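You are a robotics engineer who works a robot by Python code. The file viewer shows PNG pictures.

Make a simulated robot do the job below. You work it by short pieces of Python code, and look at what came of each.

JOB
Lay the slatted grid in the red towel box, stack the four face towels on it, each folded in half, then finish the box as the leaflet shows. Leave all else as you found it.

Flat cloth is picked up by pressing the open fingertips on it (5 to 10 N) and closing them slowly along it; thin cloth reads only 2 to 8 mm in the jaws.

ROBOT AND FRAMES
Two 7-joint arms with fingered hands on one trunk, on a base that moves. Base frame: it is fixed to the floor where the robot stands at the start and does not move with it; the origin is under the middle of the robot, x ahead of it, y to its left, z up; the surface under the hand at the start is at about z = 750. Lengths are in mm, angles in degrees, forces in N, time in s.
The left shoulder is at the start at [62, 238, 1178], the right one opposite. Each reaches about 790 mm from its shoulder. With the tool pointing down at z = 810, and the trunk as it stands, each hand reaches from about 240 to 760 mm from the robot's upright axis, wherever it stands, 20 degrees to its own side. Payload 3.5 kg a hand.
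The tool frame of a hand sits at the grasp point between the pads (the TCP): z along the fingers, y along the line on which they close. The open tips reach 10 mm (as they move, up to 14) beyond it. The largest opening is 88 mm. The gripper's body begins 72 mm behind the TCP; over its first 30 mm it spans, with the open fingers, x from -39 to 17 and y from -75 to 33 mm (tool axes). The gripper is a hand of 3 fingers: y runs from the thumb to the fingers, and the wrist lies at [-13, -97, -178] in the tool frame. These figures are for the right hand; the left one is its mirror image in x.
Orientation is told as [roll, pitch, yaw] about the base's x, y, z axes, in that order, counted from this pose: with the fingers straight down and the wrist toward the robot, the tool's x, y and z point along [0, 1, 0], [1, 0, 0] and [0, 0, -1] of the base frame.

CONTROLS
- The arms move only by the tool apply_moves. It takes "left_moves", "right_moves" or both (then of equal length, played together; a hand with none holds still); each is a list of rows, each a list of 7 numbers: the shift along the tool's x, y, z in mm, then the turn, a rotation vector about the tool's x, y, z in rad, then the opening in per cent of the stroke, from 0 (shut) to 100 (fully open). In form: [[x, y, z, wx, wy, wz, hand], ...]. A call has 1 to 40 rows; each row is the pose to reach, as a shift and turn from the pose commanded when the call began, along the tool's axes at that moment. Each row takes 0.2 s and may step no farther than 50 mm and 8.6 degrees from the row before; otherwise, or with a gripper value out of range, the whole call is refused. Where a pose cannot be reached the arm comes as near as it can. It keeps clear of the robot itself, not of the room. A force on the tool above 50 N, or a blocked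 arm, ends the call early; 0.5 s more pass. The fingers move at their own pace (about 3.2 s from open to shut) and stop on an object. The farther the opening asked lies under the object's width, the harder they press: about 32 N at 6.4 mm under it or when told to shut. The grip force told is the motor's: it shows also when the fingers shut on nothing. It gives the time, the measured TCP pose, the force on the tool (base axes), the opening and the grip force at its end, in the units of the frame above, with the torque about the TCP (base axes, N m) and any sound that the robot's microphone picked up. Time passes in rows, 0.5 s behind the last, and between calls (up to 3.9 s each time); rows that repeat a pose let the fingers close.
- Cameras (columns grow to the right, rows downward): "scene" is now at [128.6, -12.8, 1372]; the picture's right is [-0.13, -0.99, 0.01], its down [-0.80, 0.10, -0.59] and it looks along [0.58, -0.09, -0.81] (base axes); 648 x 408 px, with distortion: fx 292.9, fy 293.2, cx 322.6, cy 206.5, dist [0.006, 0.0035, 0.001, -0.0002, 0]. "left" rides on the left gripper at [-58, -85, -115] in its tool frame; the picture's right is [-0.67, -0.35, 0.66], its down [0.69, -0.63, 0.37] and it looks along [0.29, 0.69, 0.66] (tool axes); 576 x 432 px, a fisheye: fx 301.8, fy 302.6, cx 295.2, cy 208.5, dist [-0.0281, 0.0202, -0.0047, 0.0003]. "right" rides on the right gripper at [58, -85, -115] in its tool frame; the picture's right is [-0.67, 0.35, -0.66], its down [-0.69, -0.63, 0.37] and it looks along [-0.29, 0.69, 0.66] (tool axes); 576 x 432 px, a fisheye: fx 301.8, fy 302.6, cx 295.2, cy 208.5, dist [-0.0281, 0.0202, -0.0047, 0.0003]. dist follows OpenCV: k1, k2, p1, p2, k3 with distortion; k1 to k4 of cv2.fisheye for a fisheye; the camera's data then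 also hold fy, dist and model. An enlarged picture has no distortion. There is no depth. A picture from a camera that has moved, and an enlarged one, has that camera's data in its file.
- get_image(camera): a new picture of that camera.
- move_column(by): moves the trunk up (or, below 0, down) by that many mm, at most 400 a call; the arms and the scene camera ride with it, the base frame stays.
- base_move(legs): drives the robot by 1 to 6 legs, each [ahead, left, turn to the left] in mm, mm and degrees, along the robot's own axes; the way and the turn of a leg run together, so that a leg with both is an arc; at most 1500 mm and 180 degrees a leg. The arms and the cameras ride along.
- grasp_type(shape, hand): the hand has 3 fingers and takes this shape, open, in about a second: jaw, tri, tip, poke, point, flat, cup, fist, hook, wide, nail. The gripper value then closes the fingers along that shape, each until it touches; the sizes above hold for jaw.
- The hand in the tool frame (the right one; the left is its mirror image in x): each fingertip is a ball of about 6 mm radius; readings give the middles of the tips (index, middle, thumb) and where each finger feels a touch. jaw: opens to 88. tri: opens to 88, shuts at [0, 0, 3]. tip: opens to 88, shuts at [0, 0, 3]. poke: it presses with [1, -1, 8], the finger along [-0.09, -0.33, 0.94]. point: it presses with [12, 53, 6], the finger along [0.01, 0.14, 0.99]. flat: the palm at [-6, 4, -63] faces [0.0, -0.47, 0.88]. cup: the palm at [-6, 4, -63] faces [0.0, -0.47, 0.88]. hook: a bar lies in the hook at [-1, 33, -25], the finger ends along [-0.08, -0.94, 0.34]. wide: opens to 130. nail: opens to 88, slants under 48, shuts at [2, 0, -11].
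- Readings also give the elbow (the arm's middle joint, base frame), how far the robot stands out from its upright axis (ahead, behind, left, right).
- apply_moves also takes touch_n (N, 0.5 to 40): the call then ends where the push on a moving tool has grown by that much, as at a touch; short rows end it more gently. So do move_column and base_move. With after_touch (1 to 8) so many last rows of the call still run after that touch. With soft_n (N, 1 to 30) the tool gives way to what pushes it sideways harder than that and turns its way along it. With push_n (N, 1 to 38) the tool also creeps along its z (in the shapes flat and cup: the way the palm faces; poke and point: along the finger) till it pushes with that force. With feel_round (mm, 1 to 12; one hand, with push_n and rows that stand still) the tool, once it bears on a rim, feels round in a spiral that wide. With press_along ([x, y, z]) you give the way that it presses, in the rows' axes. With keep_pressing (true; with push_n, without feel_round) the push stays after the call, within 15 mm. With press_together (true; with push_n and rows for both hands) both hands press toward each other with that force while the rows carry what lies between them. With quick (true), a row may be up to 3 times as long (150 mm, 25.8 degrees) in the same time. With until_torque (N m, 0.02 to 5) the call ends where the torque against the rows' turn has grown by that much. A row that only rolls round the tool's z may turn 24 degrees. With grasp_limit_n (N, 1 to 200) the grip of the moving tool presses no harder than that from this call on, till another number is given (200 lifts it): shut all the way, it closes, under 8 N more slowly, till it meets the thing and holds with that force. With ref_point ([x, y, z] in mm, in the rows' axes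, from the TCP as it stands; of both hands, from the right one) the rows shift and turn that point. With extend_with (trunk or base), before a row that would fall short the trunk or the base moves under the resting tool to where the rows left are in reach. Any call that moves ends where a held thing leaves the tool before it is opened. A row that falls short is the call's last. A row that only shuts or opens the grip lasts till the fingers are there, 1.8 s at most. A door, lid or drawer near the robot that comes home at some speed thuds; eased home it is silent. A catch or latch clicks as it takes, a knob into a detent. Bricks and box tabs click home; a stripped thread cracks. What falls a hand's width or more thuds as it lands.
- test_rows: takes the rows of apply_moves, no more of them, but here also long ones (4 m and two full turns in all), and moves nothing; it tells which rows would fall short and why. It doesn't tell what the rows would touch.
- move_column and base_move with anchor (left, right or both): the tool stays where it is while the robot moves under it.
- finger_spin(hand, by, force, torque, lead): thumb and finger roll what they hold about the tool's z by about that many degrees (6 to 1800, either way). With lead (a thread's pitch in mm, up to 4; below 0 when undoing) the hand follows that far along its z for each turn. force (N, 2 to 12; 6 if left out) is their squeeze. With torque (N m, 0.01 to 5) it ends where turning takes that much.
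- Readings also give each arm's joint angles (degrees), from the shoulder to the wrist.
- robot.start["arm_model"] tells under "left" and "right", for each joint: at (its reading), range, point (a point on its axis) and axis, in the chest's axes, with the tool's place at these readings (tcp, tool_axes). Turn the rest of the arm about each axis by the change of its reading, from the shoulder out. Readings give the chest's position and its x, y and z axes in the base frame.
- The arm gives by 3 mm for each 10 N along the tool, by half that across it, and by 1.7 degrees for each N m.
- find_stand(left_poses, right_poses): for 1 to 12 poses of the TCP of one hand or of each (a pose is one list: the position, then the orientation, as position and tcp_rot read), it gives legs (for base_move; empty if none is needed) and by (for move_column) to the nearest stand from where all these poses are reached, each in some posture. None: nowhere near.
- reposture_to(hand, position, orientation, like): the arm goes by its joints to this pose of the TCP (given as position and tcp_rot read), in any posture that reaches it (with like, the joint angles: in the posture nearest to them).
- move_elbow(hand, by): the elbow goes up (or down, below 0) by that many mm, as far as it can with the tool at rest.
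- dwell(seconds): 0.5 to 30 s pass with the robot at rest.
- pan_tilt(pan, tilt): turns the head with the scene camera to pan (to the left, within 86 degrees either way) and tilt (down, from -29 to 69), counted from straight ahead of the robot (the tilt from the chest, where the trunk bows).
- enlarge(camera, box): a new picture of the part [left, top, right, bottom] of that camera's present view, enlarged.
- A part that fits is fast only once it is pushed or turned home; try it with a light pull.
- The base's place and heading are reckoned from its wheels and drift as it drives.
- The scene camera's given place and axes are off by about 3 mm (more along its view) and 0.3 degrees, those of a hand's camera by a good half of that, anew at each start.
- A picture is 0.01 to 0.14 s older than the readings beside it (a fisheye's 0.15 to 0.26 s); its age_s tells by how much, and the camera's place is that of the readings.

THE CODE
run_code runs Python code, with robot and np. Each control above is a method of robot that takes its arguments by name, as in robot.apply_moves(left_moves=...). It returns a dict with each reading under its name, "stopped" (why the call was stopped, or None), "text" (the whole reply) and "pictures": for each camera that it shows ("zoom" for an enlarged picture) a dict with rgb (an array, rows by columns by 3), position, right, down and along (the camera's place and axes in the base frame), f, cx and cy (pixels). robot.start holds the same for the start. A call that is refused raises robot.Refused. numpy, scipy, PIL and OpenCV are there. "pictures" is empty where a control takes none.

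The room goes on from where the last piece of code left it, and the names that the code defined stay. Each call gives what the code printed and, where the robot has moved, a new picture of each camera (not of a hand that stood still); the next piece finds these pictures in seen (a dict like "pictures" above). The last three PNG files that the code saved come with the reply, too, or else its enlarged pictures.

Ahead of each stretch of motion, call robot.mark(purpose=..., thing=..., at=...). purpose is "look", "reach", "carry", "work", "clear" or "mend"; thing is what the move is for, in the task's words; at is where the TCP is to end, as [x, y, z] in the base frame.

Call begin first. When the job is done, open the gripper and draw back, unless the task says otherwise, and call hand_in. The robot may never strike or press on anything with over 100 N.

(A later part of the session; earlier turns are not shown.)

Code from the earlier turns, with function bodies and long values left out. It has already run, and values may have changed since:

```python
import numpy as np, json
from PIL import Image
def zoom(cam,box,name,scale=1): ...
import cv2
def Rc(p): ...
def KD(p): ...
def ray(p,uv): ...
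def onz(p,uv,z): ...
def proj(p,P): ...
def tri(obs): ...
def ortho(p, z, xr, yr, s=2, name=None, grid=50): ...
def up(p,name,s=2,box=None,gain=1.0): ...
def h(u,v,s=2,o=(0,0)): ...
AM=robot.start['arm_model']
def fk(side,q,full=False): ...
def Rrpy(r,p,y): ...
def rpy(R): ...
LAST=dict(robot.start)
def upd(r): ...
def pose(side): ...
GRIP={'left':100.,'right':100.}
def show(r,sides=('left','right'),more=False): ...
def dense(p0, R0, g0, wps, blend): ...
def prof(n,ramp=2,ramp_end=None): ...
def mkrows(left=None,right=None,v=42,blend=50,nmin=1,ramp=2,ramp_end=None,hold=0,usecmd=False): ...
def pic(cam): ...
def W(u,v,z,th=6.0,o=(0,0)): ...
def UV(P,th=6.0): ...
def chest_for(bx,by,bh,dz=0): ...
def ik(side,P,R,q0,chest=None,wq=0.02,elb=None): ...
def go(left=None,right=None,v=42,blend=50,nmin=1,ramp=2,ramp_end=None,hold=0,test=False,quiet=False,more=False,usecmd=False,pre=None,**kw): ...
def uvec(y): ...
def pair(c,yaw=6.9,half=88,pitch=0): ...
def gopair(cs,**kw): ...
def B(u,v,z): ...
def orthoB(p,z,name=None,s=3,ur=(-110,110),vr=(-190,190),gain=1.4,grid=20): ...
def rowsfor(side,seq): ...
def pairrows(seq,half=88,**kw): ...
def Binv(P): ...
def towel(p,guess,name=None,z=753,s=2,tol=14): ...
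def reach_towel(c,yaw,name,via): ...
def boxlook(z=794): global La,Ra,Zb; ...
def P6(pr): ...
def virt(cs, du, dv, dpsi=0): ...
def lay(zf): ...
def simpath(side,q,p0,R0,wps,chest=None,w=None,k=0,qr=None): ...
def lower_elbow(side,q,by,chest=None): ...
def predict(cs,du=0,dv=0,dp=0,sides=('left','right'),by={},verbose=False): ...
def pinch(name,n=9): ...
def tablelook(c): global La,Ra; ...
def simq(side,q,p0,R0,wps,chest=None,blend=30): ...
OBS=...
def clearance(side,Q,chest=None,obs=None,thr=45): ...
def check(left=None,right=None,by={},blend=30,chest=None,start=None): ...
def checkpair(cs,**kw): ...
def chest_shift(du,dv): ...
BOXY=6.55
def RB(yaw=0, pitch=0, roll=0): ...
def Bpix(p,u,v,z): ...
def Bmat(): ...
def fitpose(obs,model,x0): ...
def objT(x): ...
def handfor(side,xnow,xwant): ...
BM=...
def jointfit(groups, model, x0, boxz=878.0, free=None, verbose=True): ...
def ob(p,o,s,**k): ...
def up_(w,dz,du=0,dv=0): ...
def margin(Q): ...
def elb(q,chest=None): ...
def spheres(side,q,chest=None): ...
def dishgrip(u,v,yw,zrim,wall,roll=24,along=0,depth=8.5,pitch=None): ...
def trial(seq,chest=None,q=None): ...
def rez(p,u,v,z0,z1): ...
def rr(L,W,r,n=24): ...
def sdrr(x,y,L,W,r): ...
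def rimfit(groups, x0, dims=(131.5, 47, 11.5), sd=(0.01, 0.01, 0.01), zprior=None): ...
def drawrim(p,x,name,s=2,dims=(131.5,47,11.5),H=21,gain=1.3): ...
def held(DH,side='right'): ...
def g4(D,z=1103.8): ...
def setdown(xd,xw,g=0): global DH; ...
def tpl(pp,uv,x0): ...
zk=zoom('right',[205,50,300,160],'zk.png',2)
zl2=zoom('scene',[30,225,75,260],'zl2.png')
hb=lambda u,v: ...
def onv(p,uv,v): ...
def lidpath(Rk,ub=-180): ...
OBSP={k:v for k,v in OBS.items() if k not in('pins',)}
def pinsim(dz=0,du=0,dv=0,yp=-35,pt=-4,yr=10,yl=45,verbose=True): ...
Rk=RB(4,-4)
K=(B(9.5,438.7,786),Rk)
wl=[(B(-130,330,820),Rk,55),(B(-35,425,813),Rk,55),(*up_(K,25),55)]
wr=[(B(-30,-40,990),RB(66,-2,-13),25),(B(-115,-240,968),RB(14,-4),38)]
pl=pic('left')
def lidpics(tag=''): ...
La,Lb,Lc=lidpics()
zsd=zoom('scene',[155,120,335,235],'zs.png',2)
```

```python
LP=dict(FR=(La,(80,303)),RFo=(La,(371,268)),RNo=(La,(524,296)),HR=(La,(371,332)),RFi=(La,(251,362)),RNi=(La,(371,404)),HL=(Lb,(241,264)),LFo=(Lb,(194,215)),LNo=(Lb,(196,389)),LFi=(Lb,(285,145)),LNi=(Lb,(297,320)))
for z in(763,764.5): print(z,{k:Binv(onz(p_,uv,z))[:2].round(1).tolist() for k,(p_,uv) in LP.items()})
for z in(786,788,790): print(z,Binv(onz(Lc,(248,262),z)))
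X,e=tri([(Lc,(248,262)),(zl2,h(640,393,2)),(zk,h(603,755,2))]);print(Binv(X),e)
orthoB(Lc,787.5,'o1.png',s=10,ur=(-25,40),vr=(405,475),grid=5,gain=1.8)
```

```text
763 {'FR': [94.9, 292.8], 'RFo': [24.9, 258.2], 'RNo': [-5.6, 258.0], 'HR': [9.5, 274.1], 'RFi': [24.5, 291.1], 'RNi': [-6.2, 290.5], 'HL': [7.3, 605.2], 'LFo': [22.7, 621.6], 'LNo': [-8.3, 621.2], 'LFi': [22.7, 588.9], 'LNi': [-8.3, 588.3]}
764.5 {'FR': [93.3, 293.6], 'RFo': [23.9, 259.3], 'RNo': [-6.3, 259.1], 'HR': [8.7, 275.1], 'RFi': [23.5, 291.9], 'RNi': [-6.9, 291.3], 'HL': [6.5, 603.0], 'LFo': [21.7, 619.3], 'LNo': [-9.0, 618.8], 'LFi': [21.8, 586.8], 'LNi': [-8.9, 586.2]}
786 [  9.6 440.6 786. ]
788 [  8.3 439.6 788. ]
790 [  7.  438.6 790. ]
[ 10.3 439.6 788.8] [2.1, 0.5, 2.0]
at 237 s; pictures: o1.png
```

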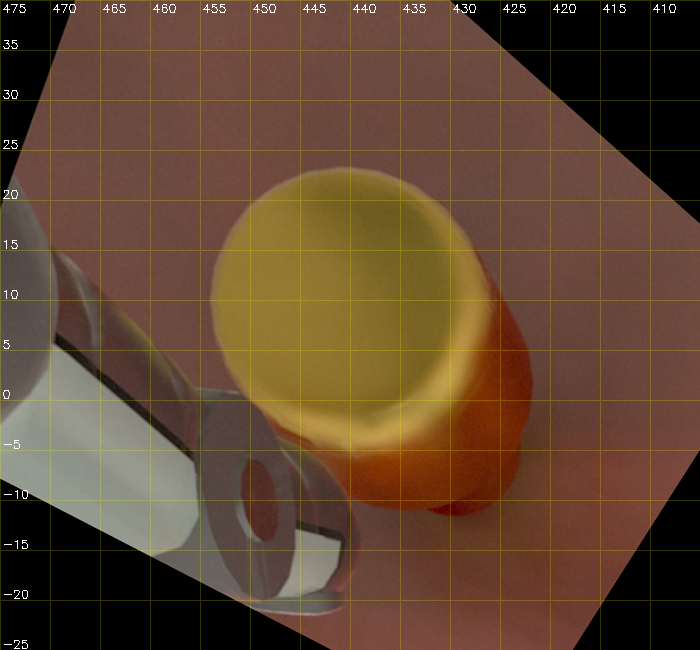

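```python
K=(B(9.3,438.8,785),Rk)
rows=rowsfor('left',[(K[0]+[0,0,dz],K[1],gr) for dz,gr in((23,55),(15,52),(7,48),(2,44),(0,38),(0,20),(0,0),(0,0),(0,0))])
r=upd(robot.apply_moves(left_moves=rows));GRIP['left']=0;show(r,['left'],True)
La,Lb,Lc=lidpics()
pl=pic('left');up(pl,'l.png',2,gain=1.8)
```

```text
t 240.2 stopped: None
  left [573.8, 588.7, 784.9] [-0.1, -4.1, 10.8] F [0.5, 1.3, -1.8] M [0.27, -0.01, -0.02] open 17.6 gf 32.4 elb [186.0, 556.0, 1036.0]
    q [36.4, 57.0, -35.7, 65.9, 65.1, -42.1, 29.4] tips [[-6.2, 16.1, 2.7], [10.4, 12.2, 2.7], [-0.2, -15.8, 1.4]]
  > left_touch: [[-5.4, 13.7, 2.8], [9.4, 10.0, 3.1], [0.4, -13.6, 2.4]]
  > left joints allow a turn about the tool's z of: [10.0, -100.0]
at 240 s; pictures: scene, left, c.png, lid3.png, l.png
```

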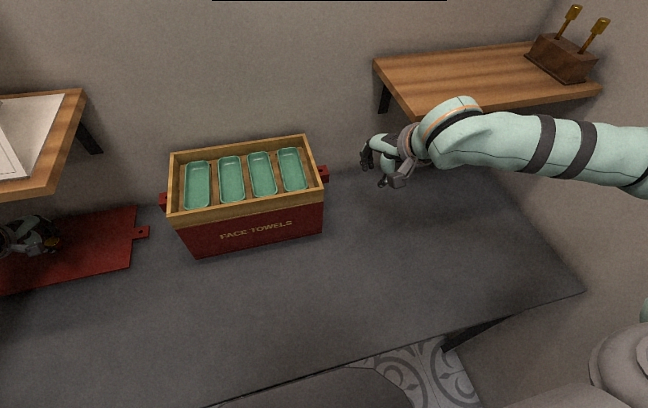

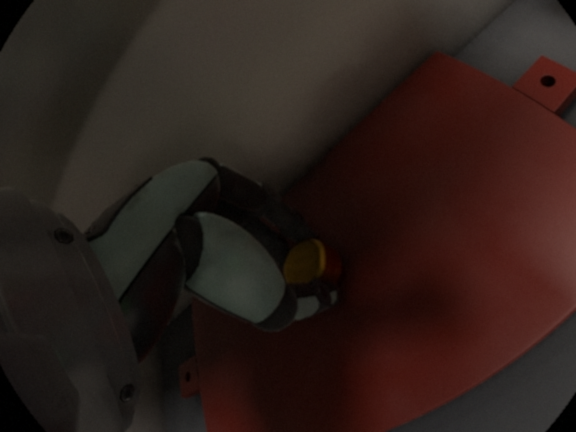

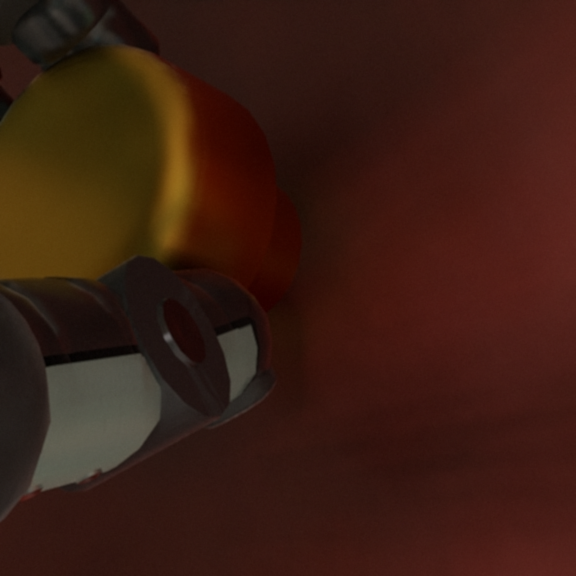

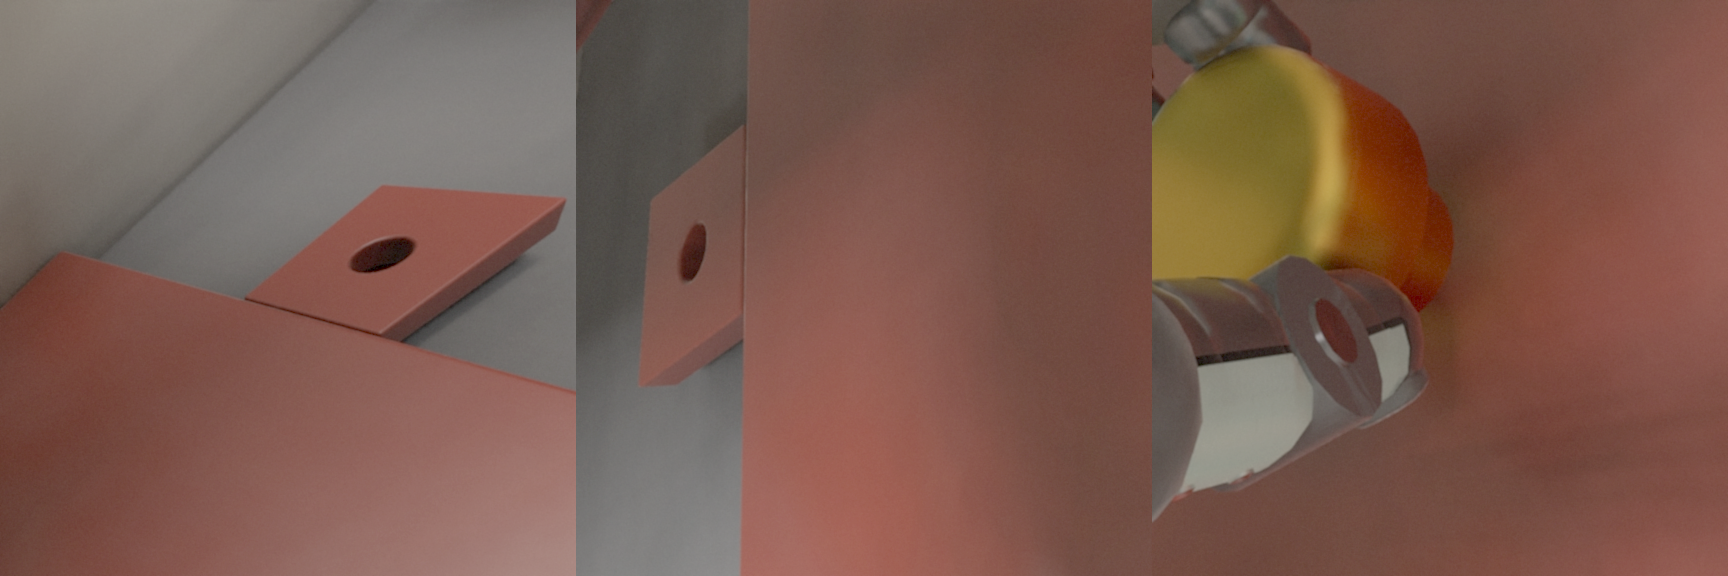

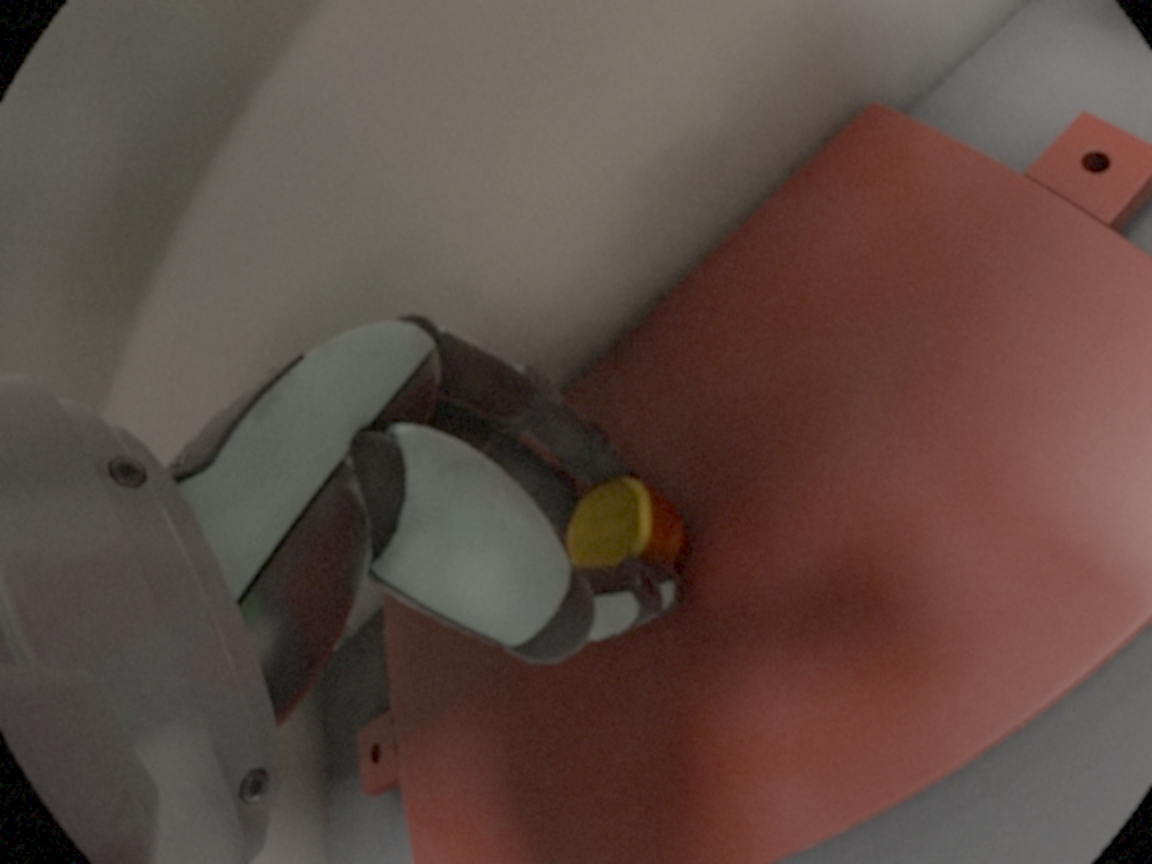

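```python
LP2=dict(FR=(La,(63,253)),RFo=(La,(383,185)),RNo=(La,(564,199)),HR=(La,(382,255)),RFi=(La,(247,298)),RNi=(La,(382,333)),HL=(Lb,(117,252)),LFo=(Lb,(75,203)),LNo=(Lb,(65,385)),LFi=(Lb,(167,126)),LNi=(Lb,(167,312)))
for z in(761.5,763,): print(z,{k:Binv(onz(p_,uv,z))[:2].round(1).tolist() for k,(p_,uv) in LP2.items()})
LM=dict(FR=(88,-150,0),FL=(88,150,0),NR=(-88,-150,0),NL=(-88,150,0),HR=(0,-167.5,0),HL=(0,167.5,0),RFo=(15.6,-184,0),RNo=(-15.6,-184,0),RFi=(15.6,-150.5,0),RNi=(-15.6,-150.5,0),LFo=(15.6,184,0),LNo=(-15.6,184,0),LFi=(15.6,150.5,0),LNi=(-15.6,150.5,0))
x0l=fitpose([(p_,k,uv) for k,(p_,uv) in LP.items()],LM,[9,439,763,0,0,0])
x1l=fitpose([(p_,k,uv) for k,(p_,uv) in LP2.items()],LM,[9,439,763,0,0,0])
LH=(*objT(x1l),*pose('left'))
robot.mark(purpose='carry',thing='red lid',at=B(0,0,949).round().tolist())
p,R=pose('left');a,l=uvec(BOXY)
r=go(left=[(p+[0,0,16]-6*a,R,0)],v=6,ramp_end=1,more=True)
La,Lb,Lc=lidpics()
zs=zoom('scene',[0,190,165,310],'zs.png',2)
```

```text
761.5 {'FR': [96.0, 292.8], 'RFo': [26.5, 257.3], 'RNo': [-4.3, 257.1], 'HR': [10.9, 273.6], 'RFi': [25.7, 290.5], 'RNi': [-5.0, 289.9], 'HL': [8.1, 607.3], 'LFo': [23.2, 624.2], 'LNo': [-7.7, 623.1], 'LFi': [23.8, 591.1], 'LNi': [-7.6, 589.9]}
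763 {'FR': [94.0, 293.8], 'RFo': [25.3, 258.7], 'RNo': [-5.1, 258.5], 'HR': [9.9, 274.8], 'RFi': [24.5, 291.5], 'RNi': [-5.8, 290.9], 'HL': [7.1, 604.6], 'LFo': [22.0, 621.4], 'LNo': [-8.5, 620.3], 'LFi': [22.6, 588.7], 'LNi': [-8.4, 587.5]}
pose u,v,z, about u,v,z [  9.5 440.  760.9   0.2   0.5   0.5] rms mm 0.22
pose u,v,z, about u,v,z [  9.9 439.8 760.7   0.3   0.6   0.7] rms mm 0.31
t 241.5 stopped: None
  left [568.2, 588.3, 801.2] [-0.1, -4.2, 10.8] F [0.6, 0.8, -5.2] M [0.22, 0.0, -0.21] open 17.2 gf 31.3 elb [177.0, 564.0, 1044.0]
    q [35.2, 59.6, -34.7, 70.6, 65.2, -44.5, 32.5] tips [[-6.2, 16.1, 2.7], [9.7, 12.4, 3.5], [-0.2, -15.8, 1.4]]
  > left_touch: [[-5.0, 13.6, 2.5], [8.3, 11.4, 3.2], [-0.4, -13.1, 2.0]]
  > left joints allow a turn about the tool's z of: [50.0, -110.0]
at 242 s; pictures: scene, left, c.png, lid3.png, zs.png
```

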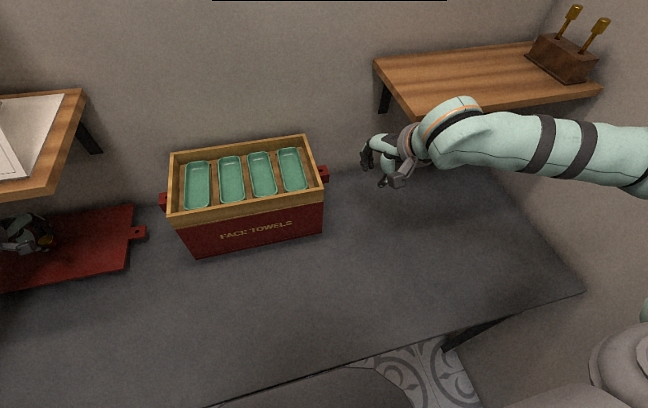

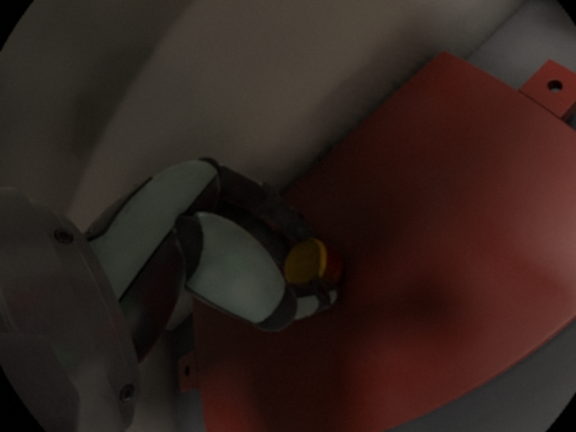

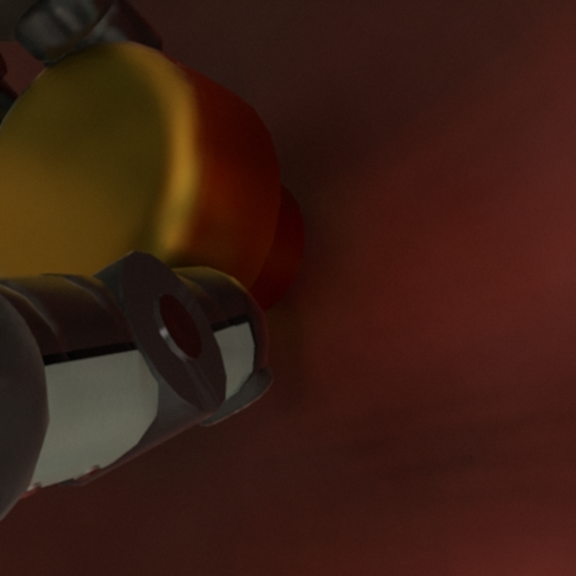

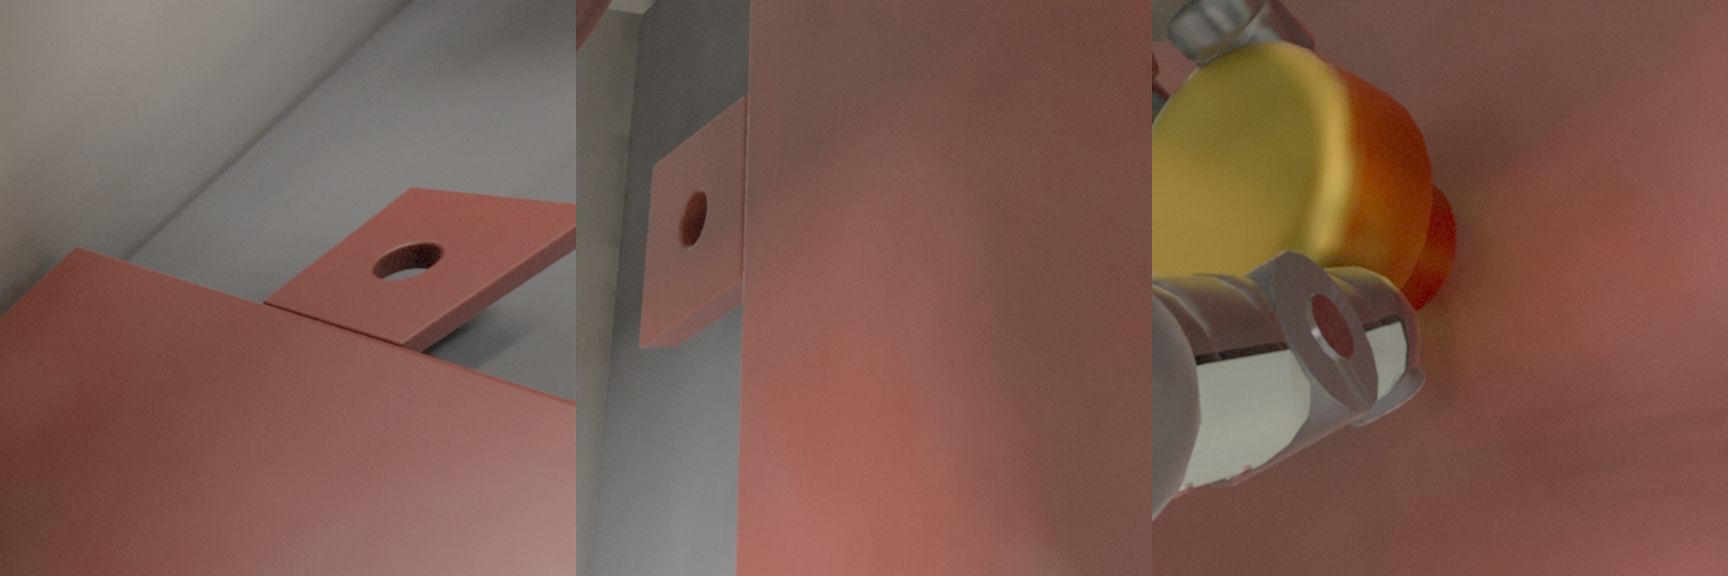

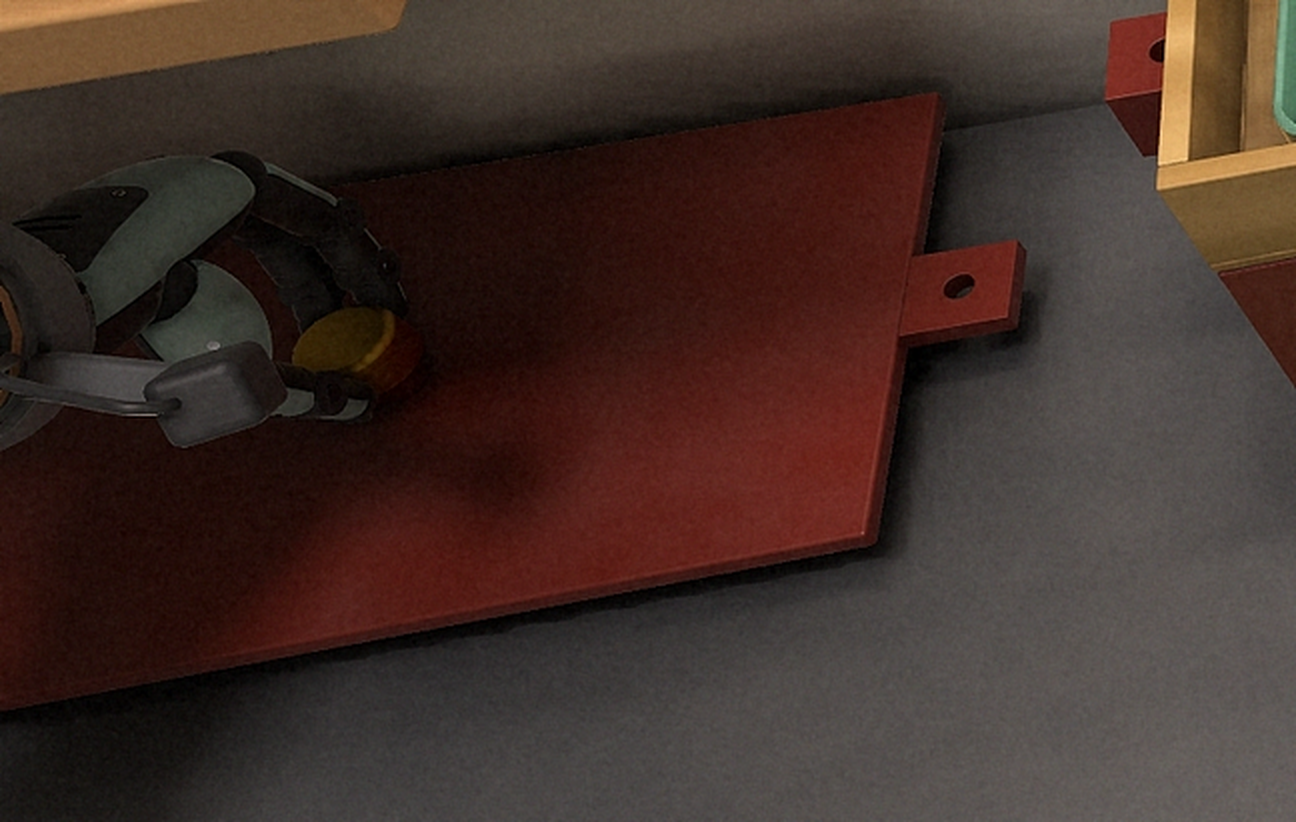

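```python
LP3=dict(FR=(La,(77,248)),RFo=(La,(412,188)),HR=(La,(409,261)),RFi=(La,(266,302)),RNi=(La,(403,344)),HL=(Lb,(118,218)),LFo=(Lb,(77,166)),LNo=(Lb,(65,347)),LFi=(Lb,(169,96)),LNi=(Lb,(166,280)))
x2l=fitpose([(p_,k,uv) for k,(p_,uv) in LP3.items()],LM,[4,439,777,0,0,0]);print(held(LH,'left'))
xl=x2l-np.array([0,0,0,0.25,0.55,0.15]);LH=(*objT(xl),*pose('left'))
T=handfor('left',xl,[1.5,1,925,0,0,0]);print(Binv(T[0]),rpy(T[1]));Rk=T[1]
way=[(B(-110,420,816),Rk,0),(B(-184,378,884),Rk,0),(B(-184,305,982),Rk,0),(B(-164,130,992),Rk,0),(B(-24,12,988),Rk,0),(*up_(T,22),0)]
check(left=[w[:2] for w in way]+[T])
out,ss=dense(*pose('left'),0,way,50)
gx=np.array([(x,y,-35) for x in np.linspace(-88,88,9) for y in np.linspace(-150,150,13)]+[(x,y,-30) for x in(-16,16) for y in(-184,184,-167,167)])
best=1e9
for o_ in out:
    P=Binv(o_[:3])+gx
    for nm,(lo,hi) in dict(box=((-88,-150,750),(90,151,920)),lug=((-16,150,845),(16,186,878))).items():
        d=np.linalg.norm(np.maximum(0,np.maximum(np.array(lo)-P,P-np.array(hi))),axis=1).min()
        if d<best and Binv(o_[:3])[1]>30: best=d;where=(nm,Binv(o_[:3]))
print(best,where)
go(left=way,v=32,ramp=3,ramp_end=3,test=True)
```

```text
pose u,v,z, about u,v,z [  4.8 440.2 776.8   0.4  -0.1  -1.2] rms mm 0.27
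[  4.3 440.  777.    0.3   0.5   0.7]
[  0.7   0.5 949.4] [-0.2 -3.5 12.1]
left n 76 q end [  72.2   23.5  -55.5   85.1   62.5 -106.6  104.9] limit margin 1.0 j 4 {'Lshelf': (12, 'knuckle', 42), 'leaflet': (34, 'knuckle', 41)}
16.319636811487577 ('box', array([-183.2,  310.2,  966.4]))
26 rows: every row is in reach
left fingertips at the last pose, as now bent (base frame): [[633.0, 148.0, 969.0], [626.0, 163.0, 969.0], [600.0, 147.0, 968.0]]
at 242 s; pictures: scene
```

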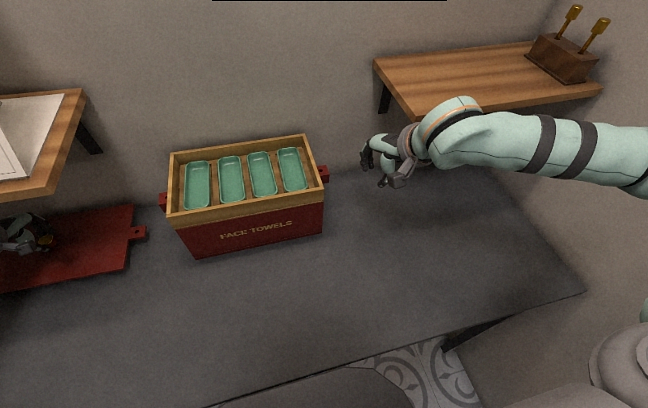

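```python
r=go(left=way,v=31,ramp=3,ramp_end=3,more=True)
print(held(LH,'left'))
La,Lb,Lc=lidpics()
zs=zoom('scene',[145,110,345,240],'zs.png',2)
zr=zoom('right',[130,60,310,220],'zr.png',2)
```

```text
t 248.0 stopped: None
  left [615.5, 151.3, 971.4] [-0.3, -3.5, 12.1] F [-0.2, -0.8, -4.4] M [0.33, -0.16, 0.19] open 16.8 gf 31.4 elb [354.0, 381.9, 1091.0]
    q [74.2, 25.2, -54.2, 87.7, 66.6, -110.1, 106.5] tips [[-6.2, 16.1, 2.7], [9.7, 12.4, 3.5], [-0.2, -15.8, 1.4]]
  > left_touch: [[-4.9, 13.0, 3.1], [8.2, 11.7, 2.7], [-0.3, -13.7, 1.1]]
  > left joints allow a turn about the tool's z of: [120.0, -50.0]
[  1.6   0.5 947.   -0.1  -0.   -0. ]
at 248 s; pictures: scene, left, lid3.png, zs.png, zr.png
```

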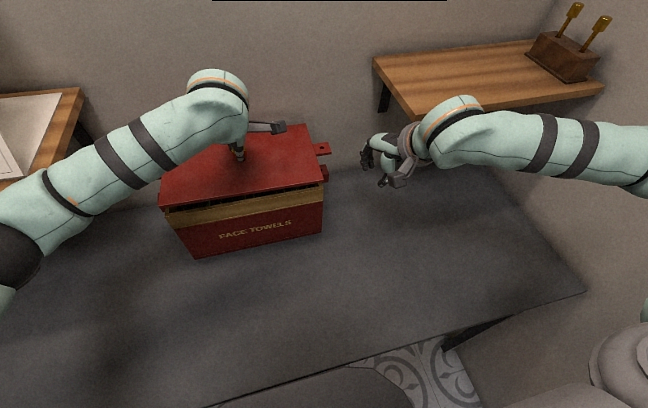

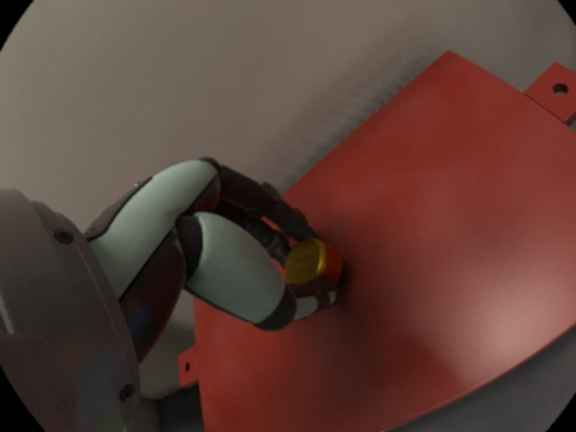

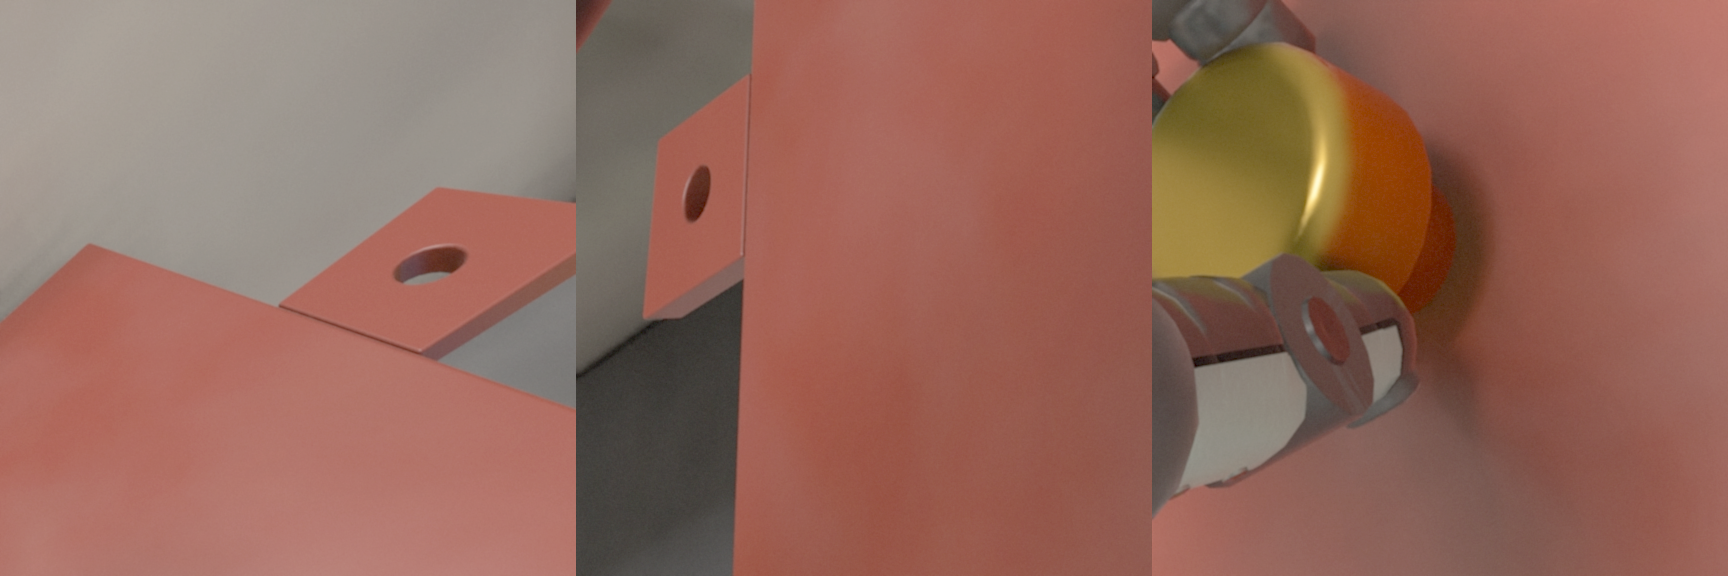

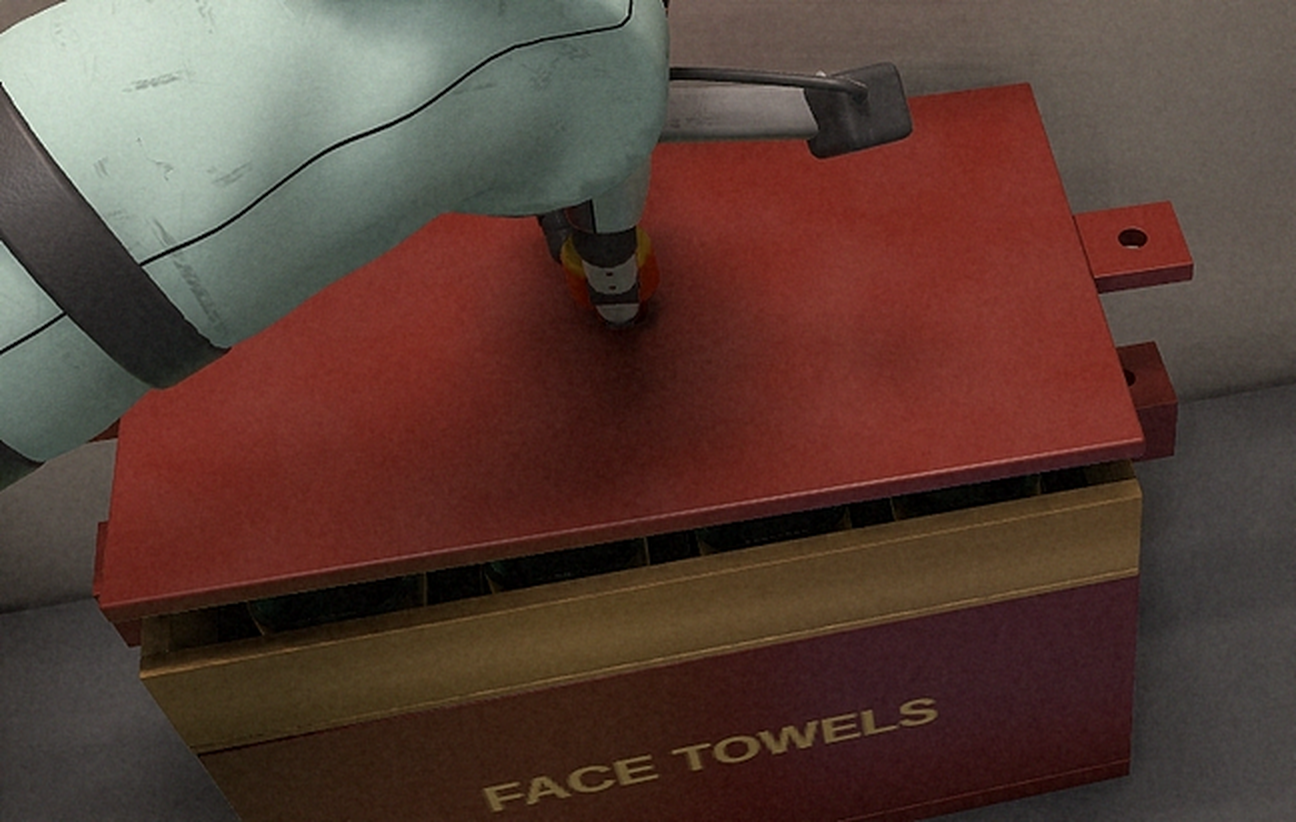

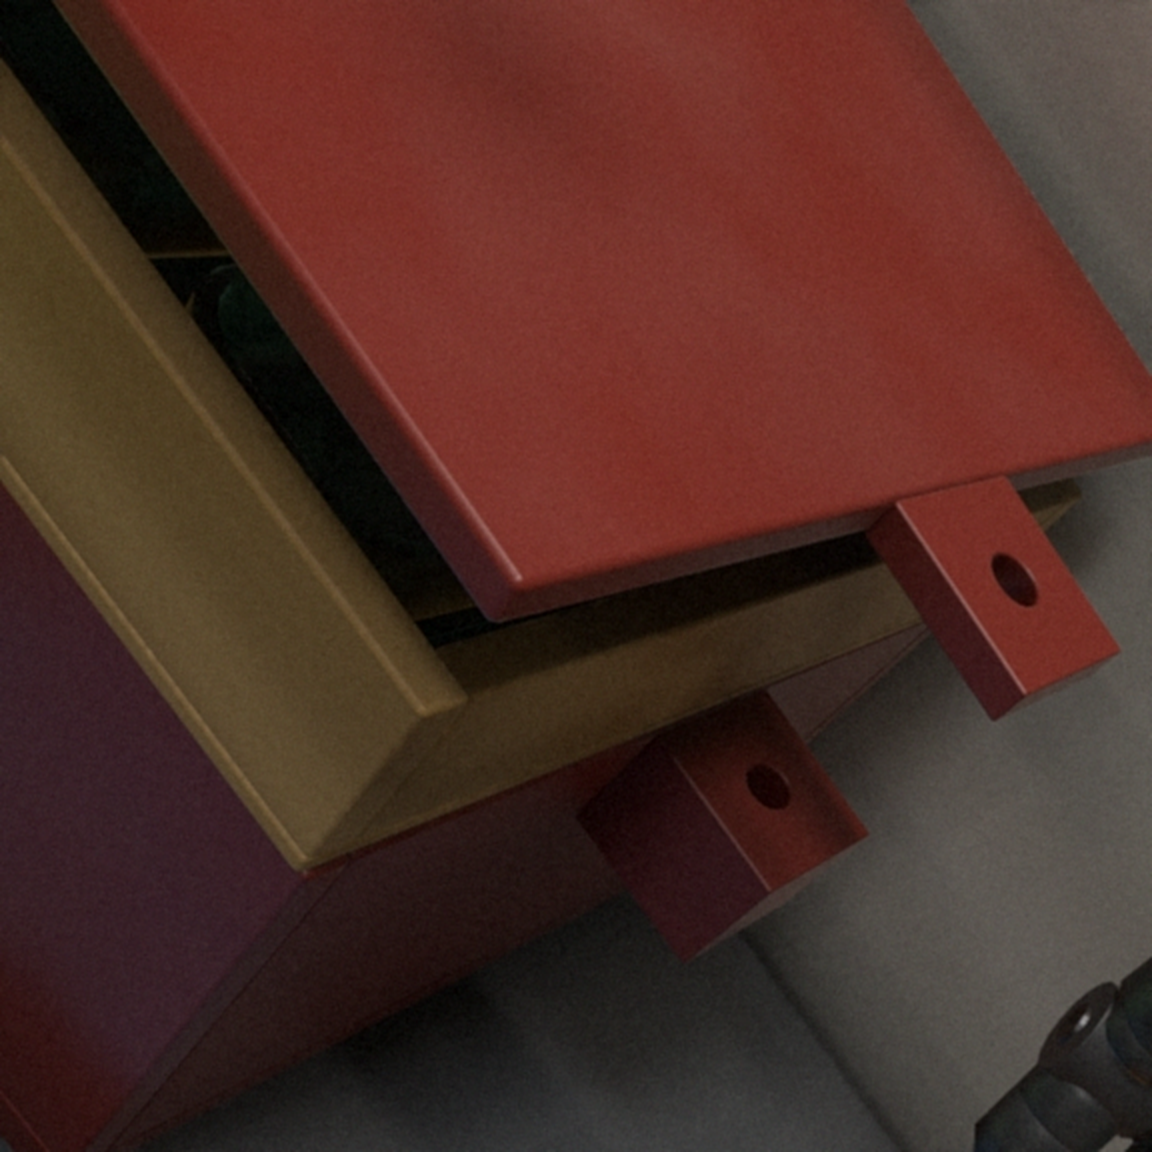

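```python
def cornerpics():
    s1=zoom('scene',[150,190,198,235],'s1.png');s2=zoom('scene',[295,135,345,205],'s2.png');r2=zoom('right',[215,60,320,190],'r2.png')
    up(s1,'s1.png',2,gain=1.6);up(s2,'s2.png',2,gain=1.6);up(r2,'r2.png',2,gain=1.6);return s1,s2,r2
s1,s2,r2=cornerpics();print(s1['rgb'].shape,s2['rgb'].shape)
```

```text
(411, 648, 3) (411, 648, 3)
at 248 s; pictures: s1.png, s2.png, r2.png
```

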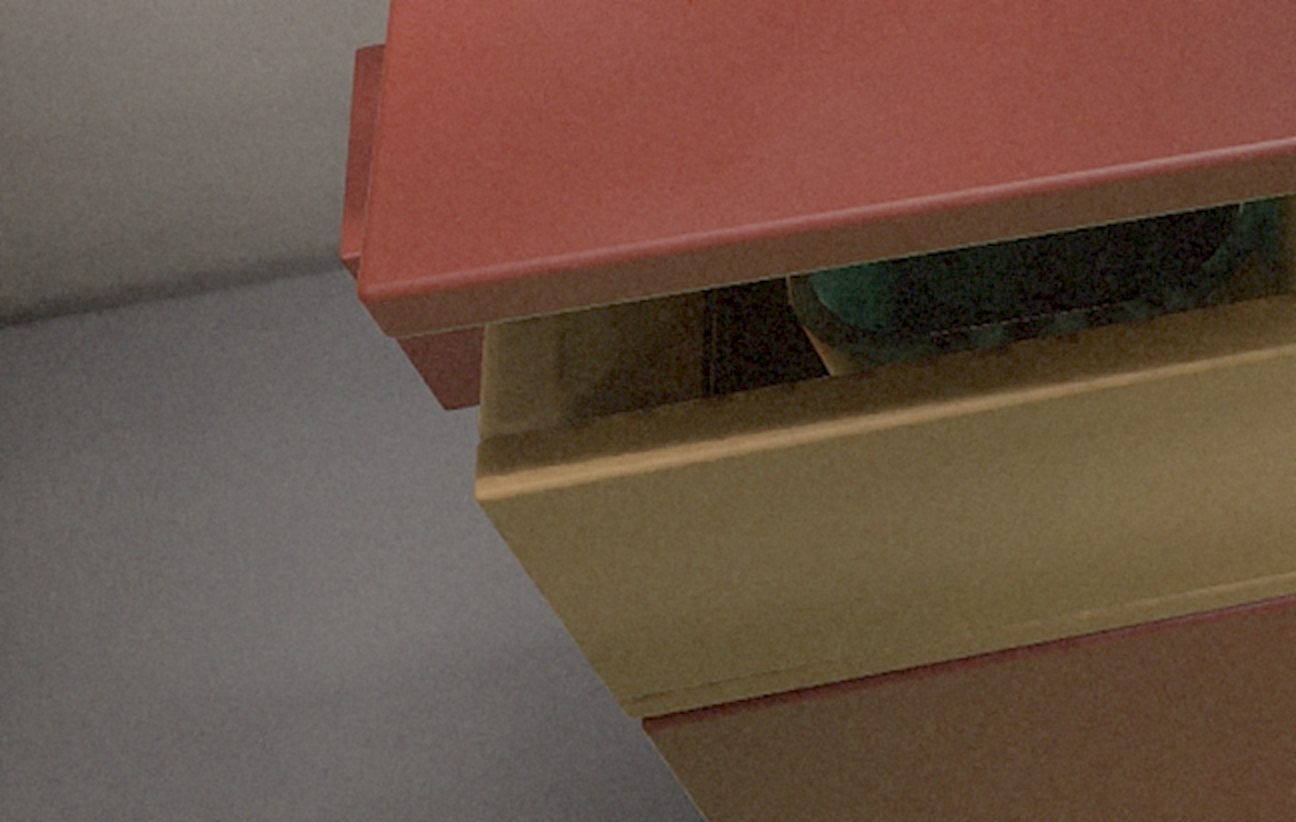

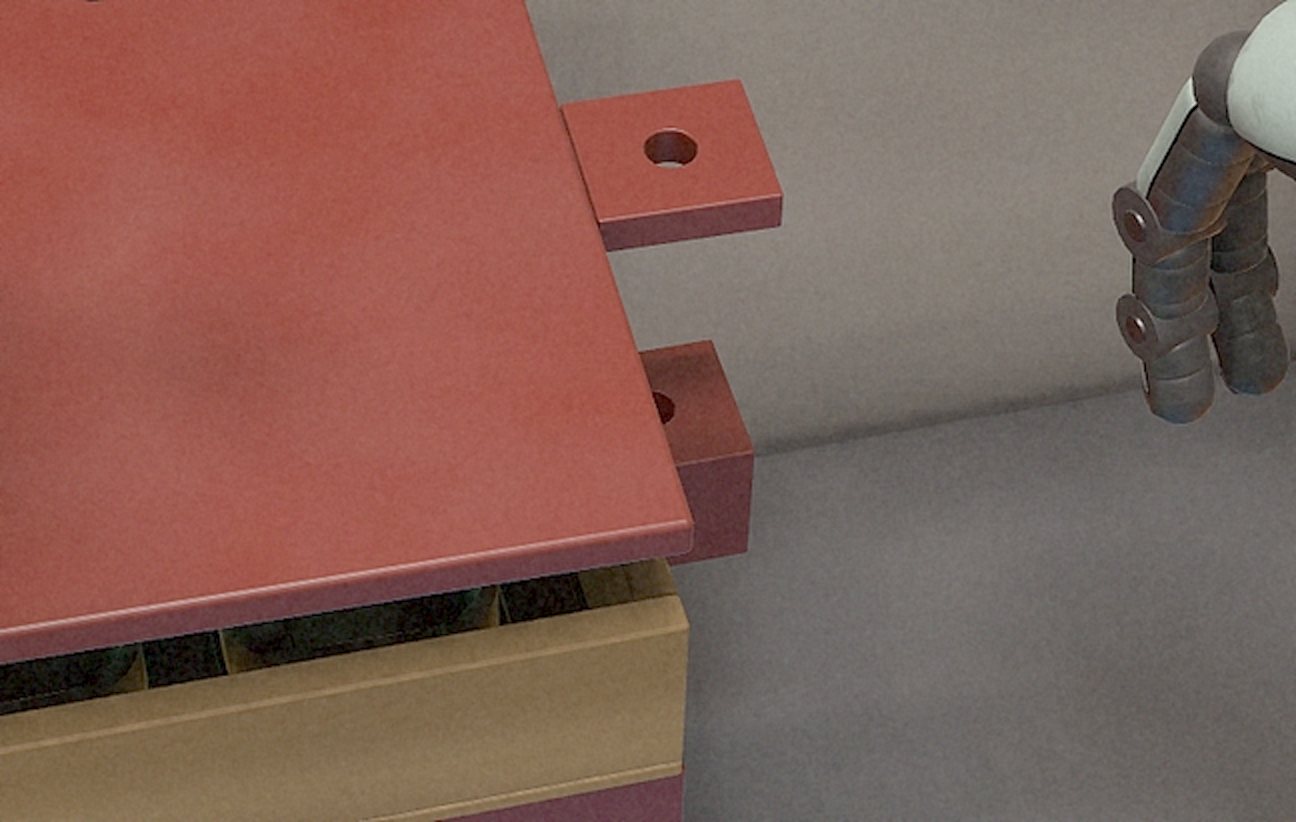

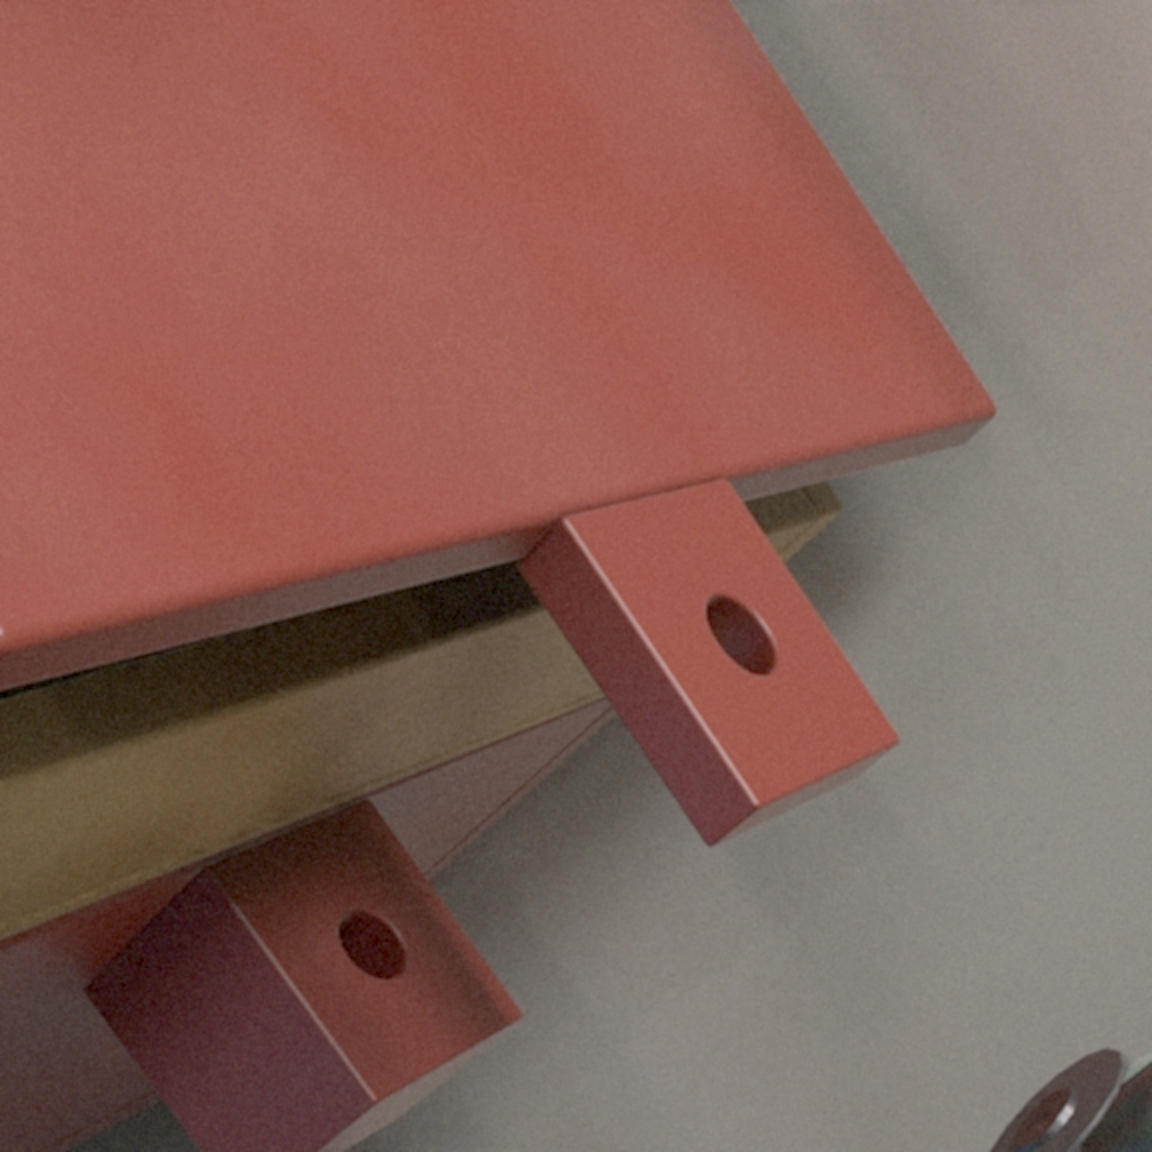

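```python
BM.update(tNL=(-88,150,41),tNR=(-88,-150,41),tFR=(88,-150,41),tNRb=(-88,-150,0),tNLb=(-88,150,0),bRFo=(15.6,-184.6,0),bRNo=(-15.6,-184.6,0),bLFo=(15.6,184,0),bLNo=(-15.6,184,0))
gS=ob(s1,'T',2,NL=(356,296))+ob(s1,'B',2,tNL=(474,496),tNLb=(636,720))+ob(s2,'T',2,NR=(693,520),HR=(671,147),RFo=(739,79),RNo=(782,194),RFi=(562,103),RNi=(600,221))+ob(s2,'B',2,tNR=(690,626),tNRb=(683,775))+ob(zs,'T',2,FR=(1030,84))
gR=ob(r2,'T',2,FR=(998,408),HR=(741,634),RFo=(900,742),RNo=(757,806),RFi=(725,479),RNi=(565,519))+ob(r2,'B',2,tFR=(843,508))+ob(zr,'T',2,NR=(519,587))+ob(zr,'B',2,tNR=(420,715),tNRb=(301,869))
gL=ob(La,'T',1,FR=(91,243),RFo=(438,187),HR=(431,264),RFi=(280,305),RNi=(421,352))+ob(Lb,'T',1,HL=(121,193),LFo=(82,139),LNo=(67,318),LFi=(173,75),LNi=(168,254))
x=jointfit([(3,0.3,gS),(1.5,0.2,gR),(1.5,0.2,gL)],LM,[1.6,0.5,947,0,0,-1])
x_=jointfit([(3,0.3,gS),(1.5,0.2,gR)],LM,[1.6,0.5,947,0,0,-1])
print(fitpose([(p_,n,uv) for p_,o_,n,uv in gL],LM,[1,0,947,0,0,0]))
print('box hole by right cam',Binv(onz(r2,h(373,944,2),878)),Binv(onz(zr,h(768,786,2),878)))
```

```text
thing [1.91, -2.14, 947.36, 0.1, 0.16, -1.37] box [-0.13, -0.35, 878.63, -0.29] 
cams [[1.68, -1.07, -3.08, 0.05, -0.12, 0.08], [-0.57, 1.91, -1.24, -0.04, 0.23, 0.07], [0.15, -1.64, 0.59, -0.11, -0.06, -0.05]] 
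 [('T', 'NL', 0.6), ('B', 'tNL', 0.5), ('B', 'tNLb', 0.4), ('T', 'NR', 0.3), ('T', 'HR', 0.4), ('T', 'RFo', 0.2), ('T', 'RNo', 0.2), ('T', 'RFi', 0.3), ('T', 'RNi', 0.1), ('B', 'tNR', 0.3), ('B', 'tNRb', 0.5), ('T', 'FR', 0.6), ('T', 'FR', 0.1), ('T', 'HR', 0.2), ('T', 'RFo', 0.6), ('T', 'RNo', 0.3), ('T', 'RFi', 0.2), ('T', 'RNi', 0.3), ('B', 'tFR', 0.6), ('T', 'NR', 0.6), ('B', 'tNR', 0.4), ('B', 'tNRb', 0.6), ('T', 'FR', 0.3), ('T', 'RFo', 0.3), ('T', 'HR', 0.2), ('T', 'RFi', 0.2), ('T', 'RNi', 0.3), ('T', 'HL', 0.1), ('T', 'LFo', 0.3), ('T', 'LNo', 0.1), ('T', 'LFi', 0.3), ('T', 'LNi', 0.1)]
thing [2.12, -4.1, 947.53, 0.04, 0.12, -1.48] box [0.11, -2.31, 878.81, -0.35] 
cams [[1.75, -1.92, -3.01, 0.0, -0.15, -0.01], [-0.44, 0.48, -1.07, -0.1, 0.2, -0.01]] 
 [('T', 'NL', 0.6), ('B', 'tNL', 0.5), ('B', 'tNLb', 0.5), ('T', 'NR', 0.3), ('T', 'HR', 0.4), ('T', 'RFo', 0.2), ('T', 'RNo', 0.2), ('T', 'RFi', 0.3), ('T', 'RNi', 0.1), ('B', 'tNR', 0.3), ('B', 'tNRb', 0.5), ('T', 'FR', 0.6), ('T', 'FR', 0.1), ('T', 'HR', 0.2), ('T', 'RFo', 0.5), ('T', 'RNo', 0.3), ('T', 'RFi', 0.2), ('T', 'RNi', 0.3), ('B', 'tFR', 0.6), ('T', 'NR', 0.6), ('B', 'tNR', 0.4), ('B', 'tNRb', 0.7)]
pose u,v,z, about u,v,z [  1.7   0.2 947.    0.1   0.5  -1.4] rms mm 0.23
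[  1.7   0.2 947.    0.1   0.5  -1.4]
box hole by right cam [   4.1 -169.4  878. ] [   4.  -169.2  878. ]
at 248 s; pictures: none, as the robot has not moved
```

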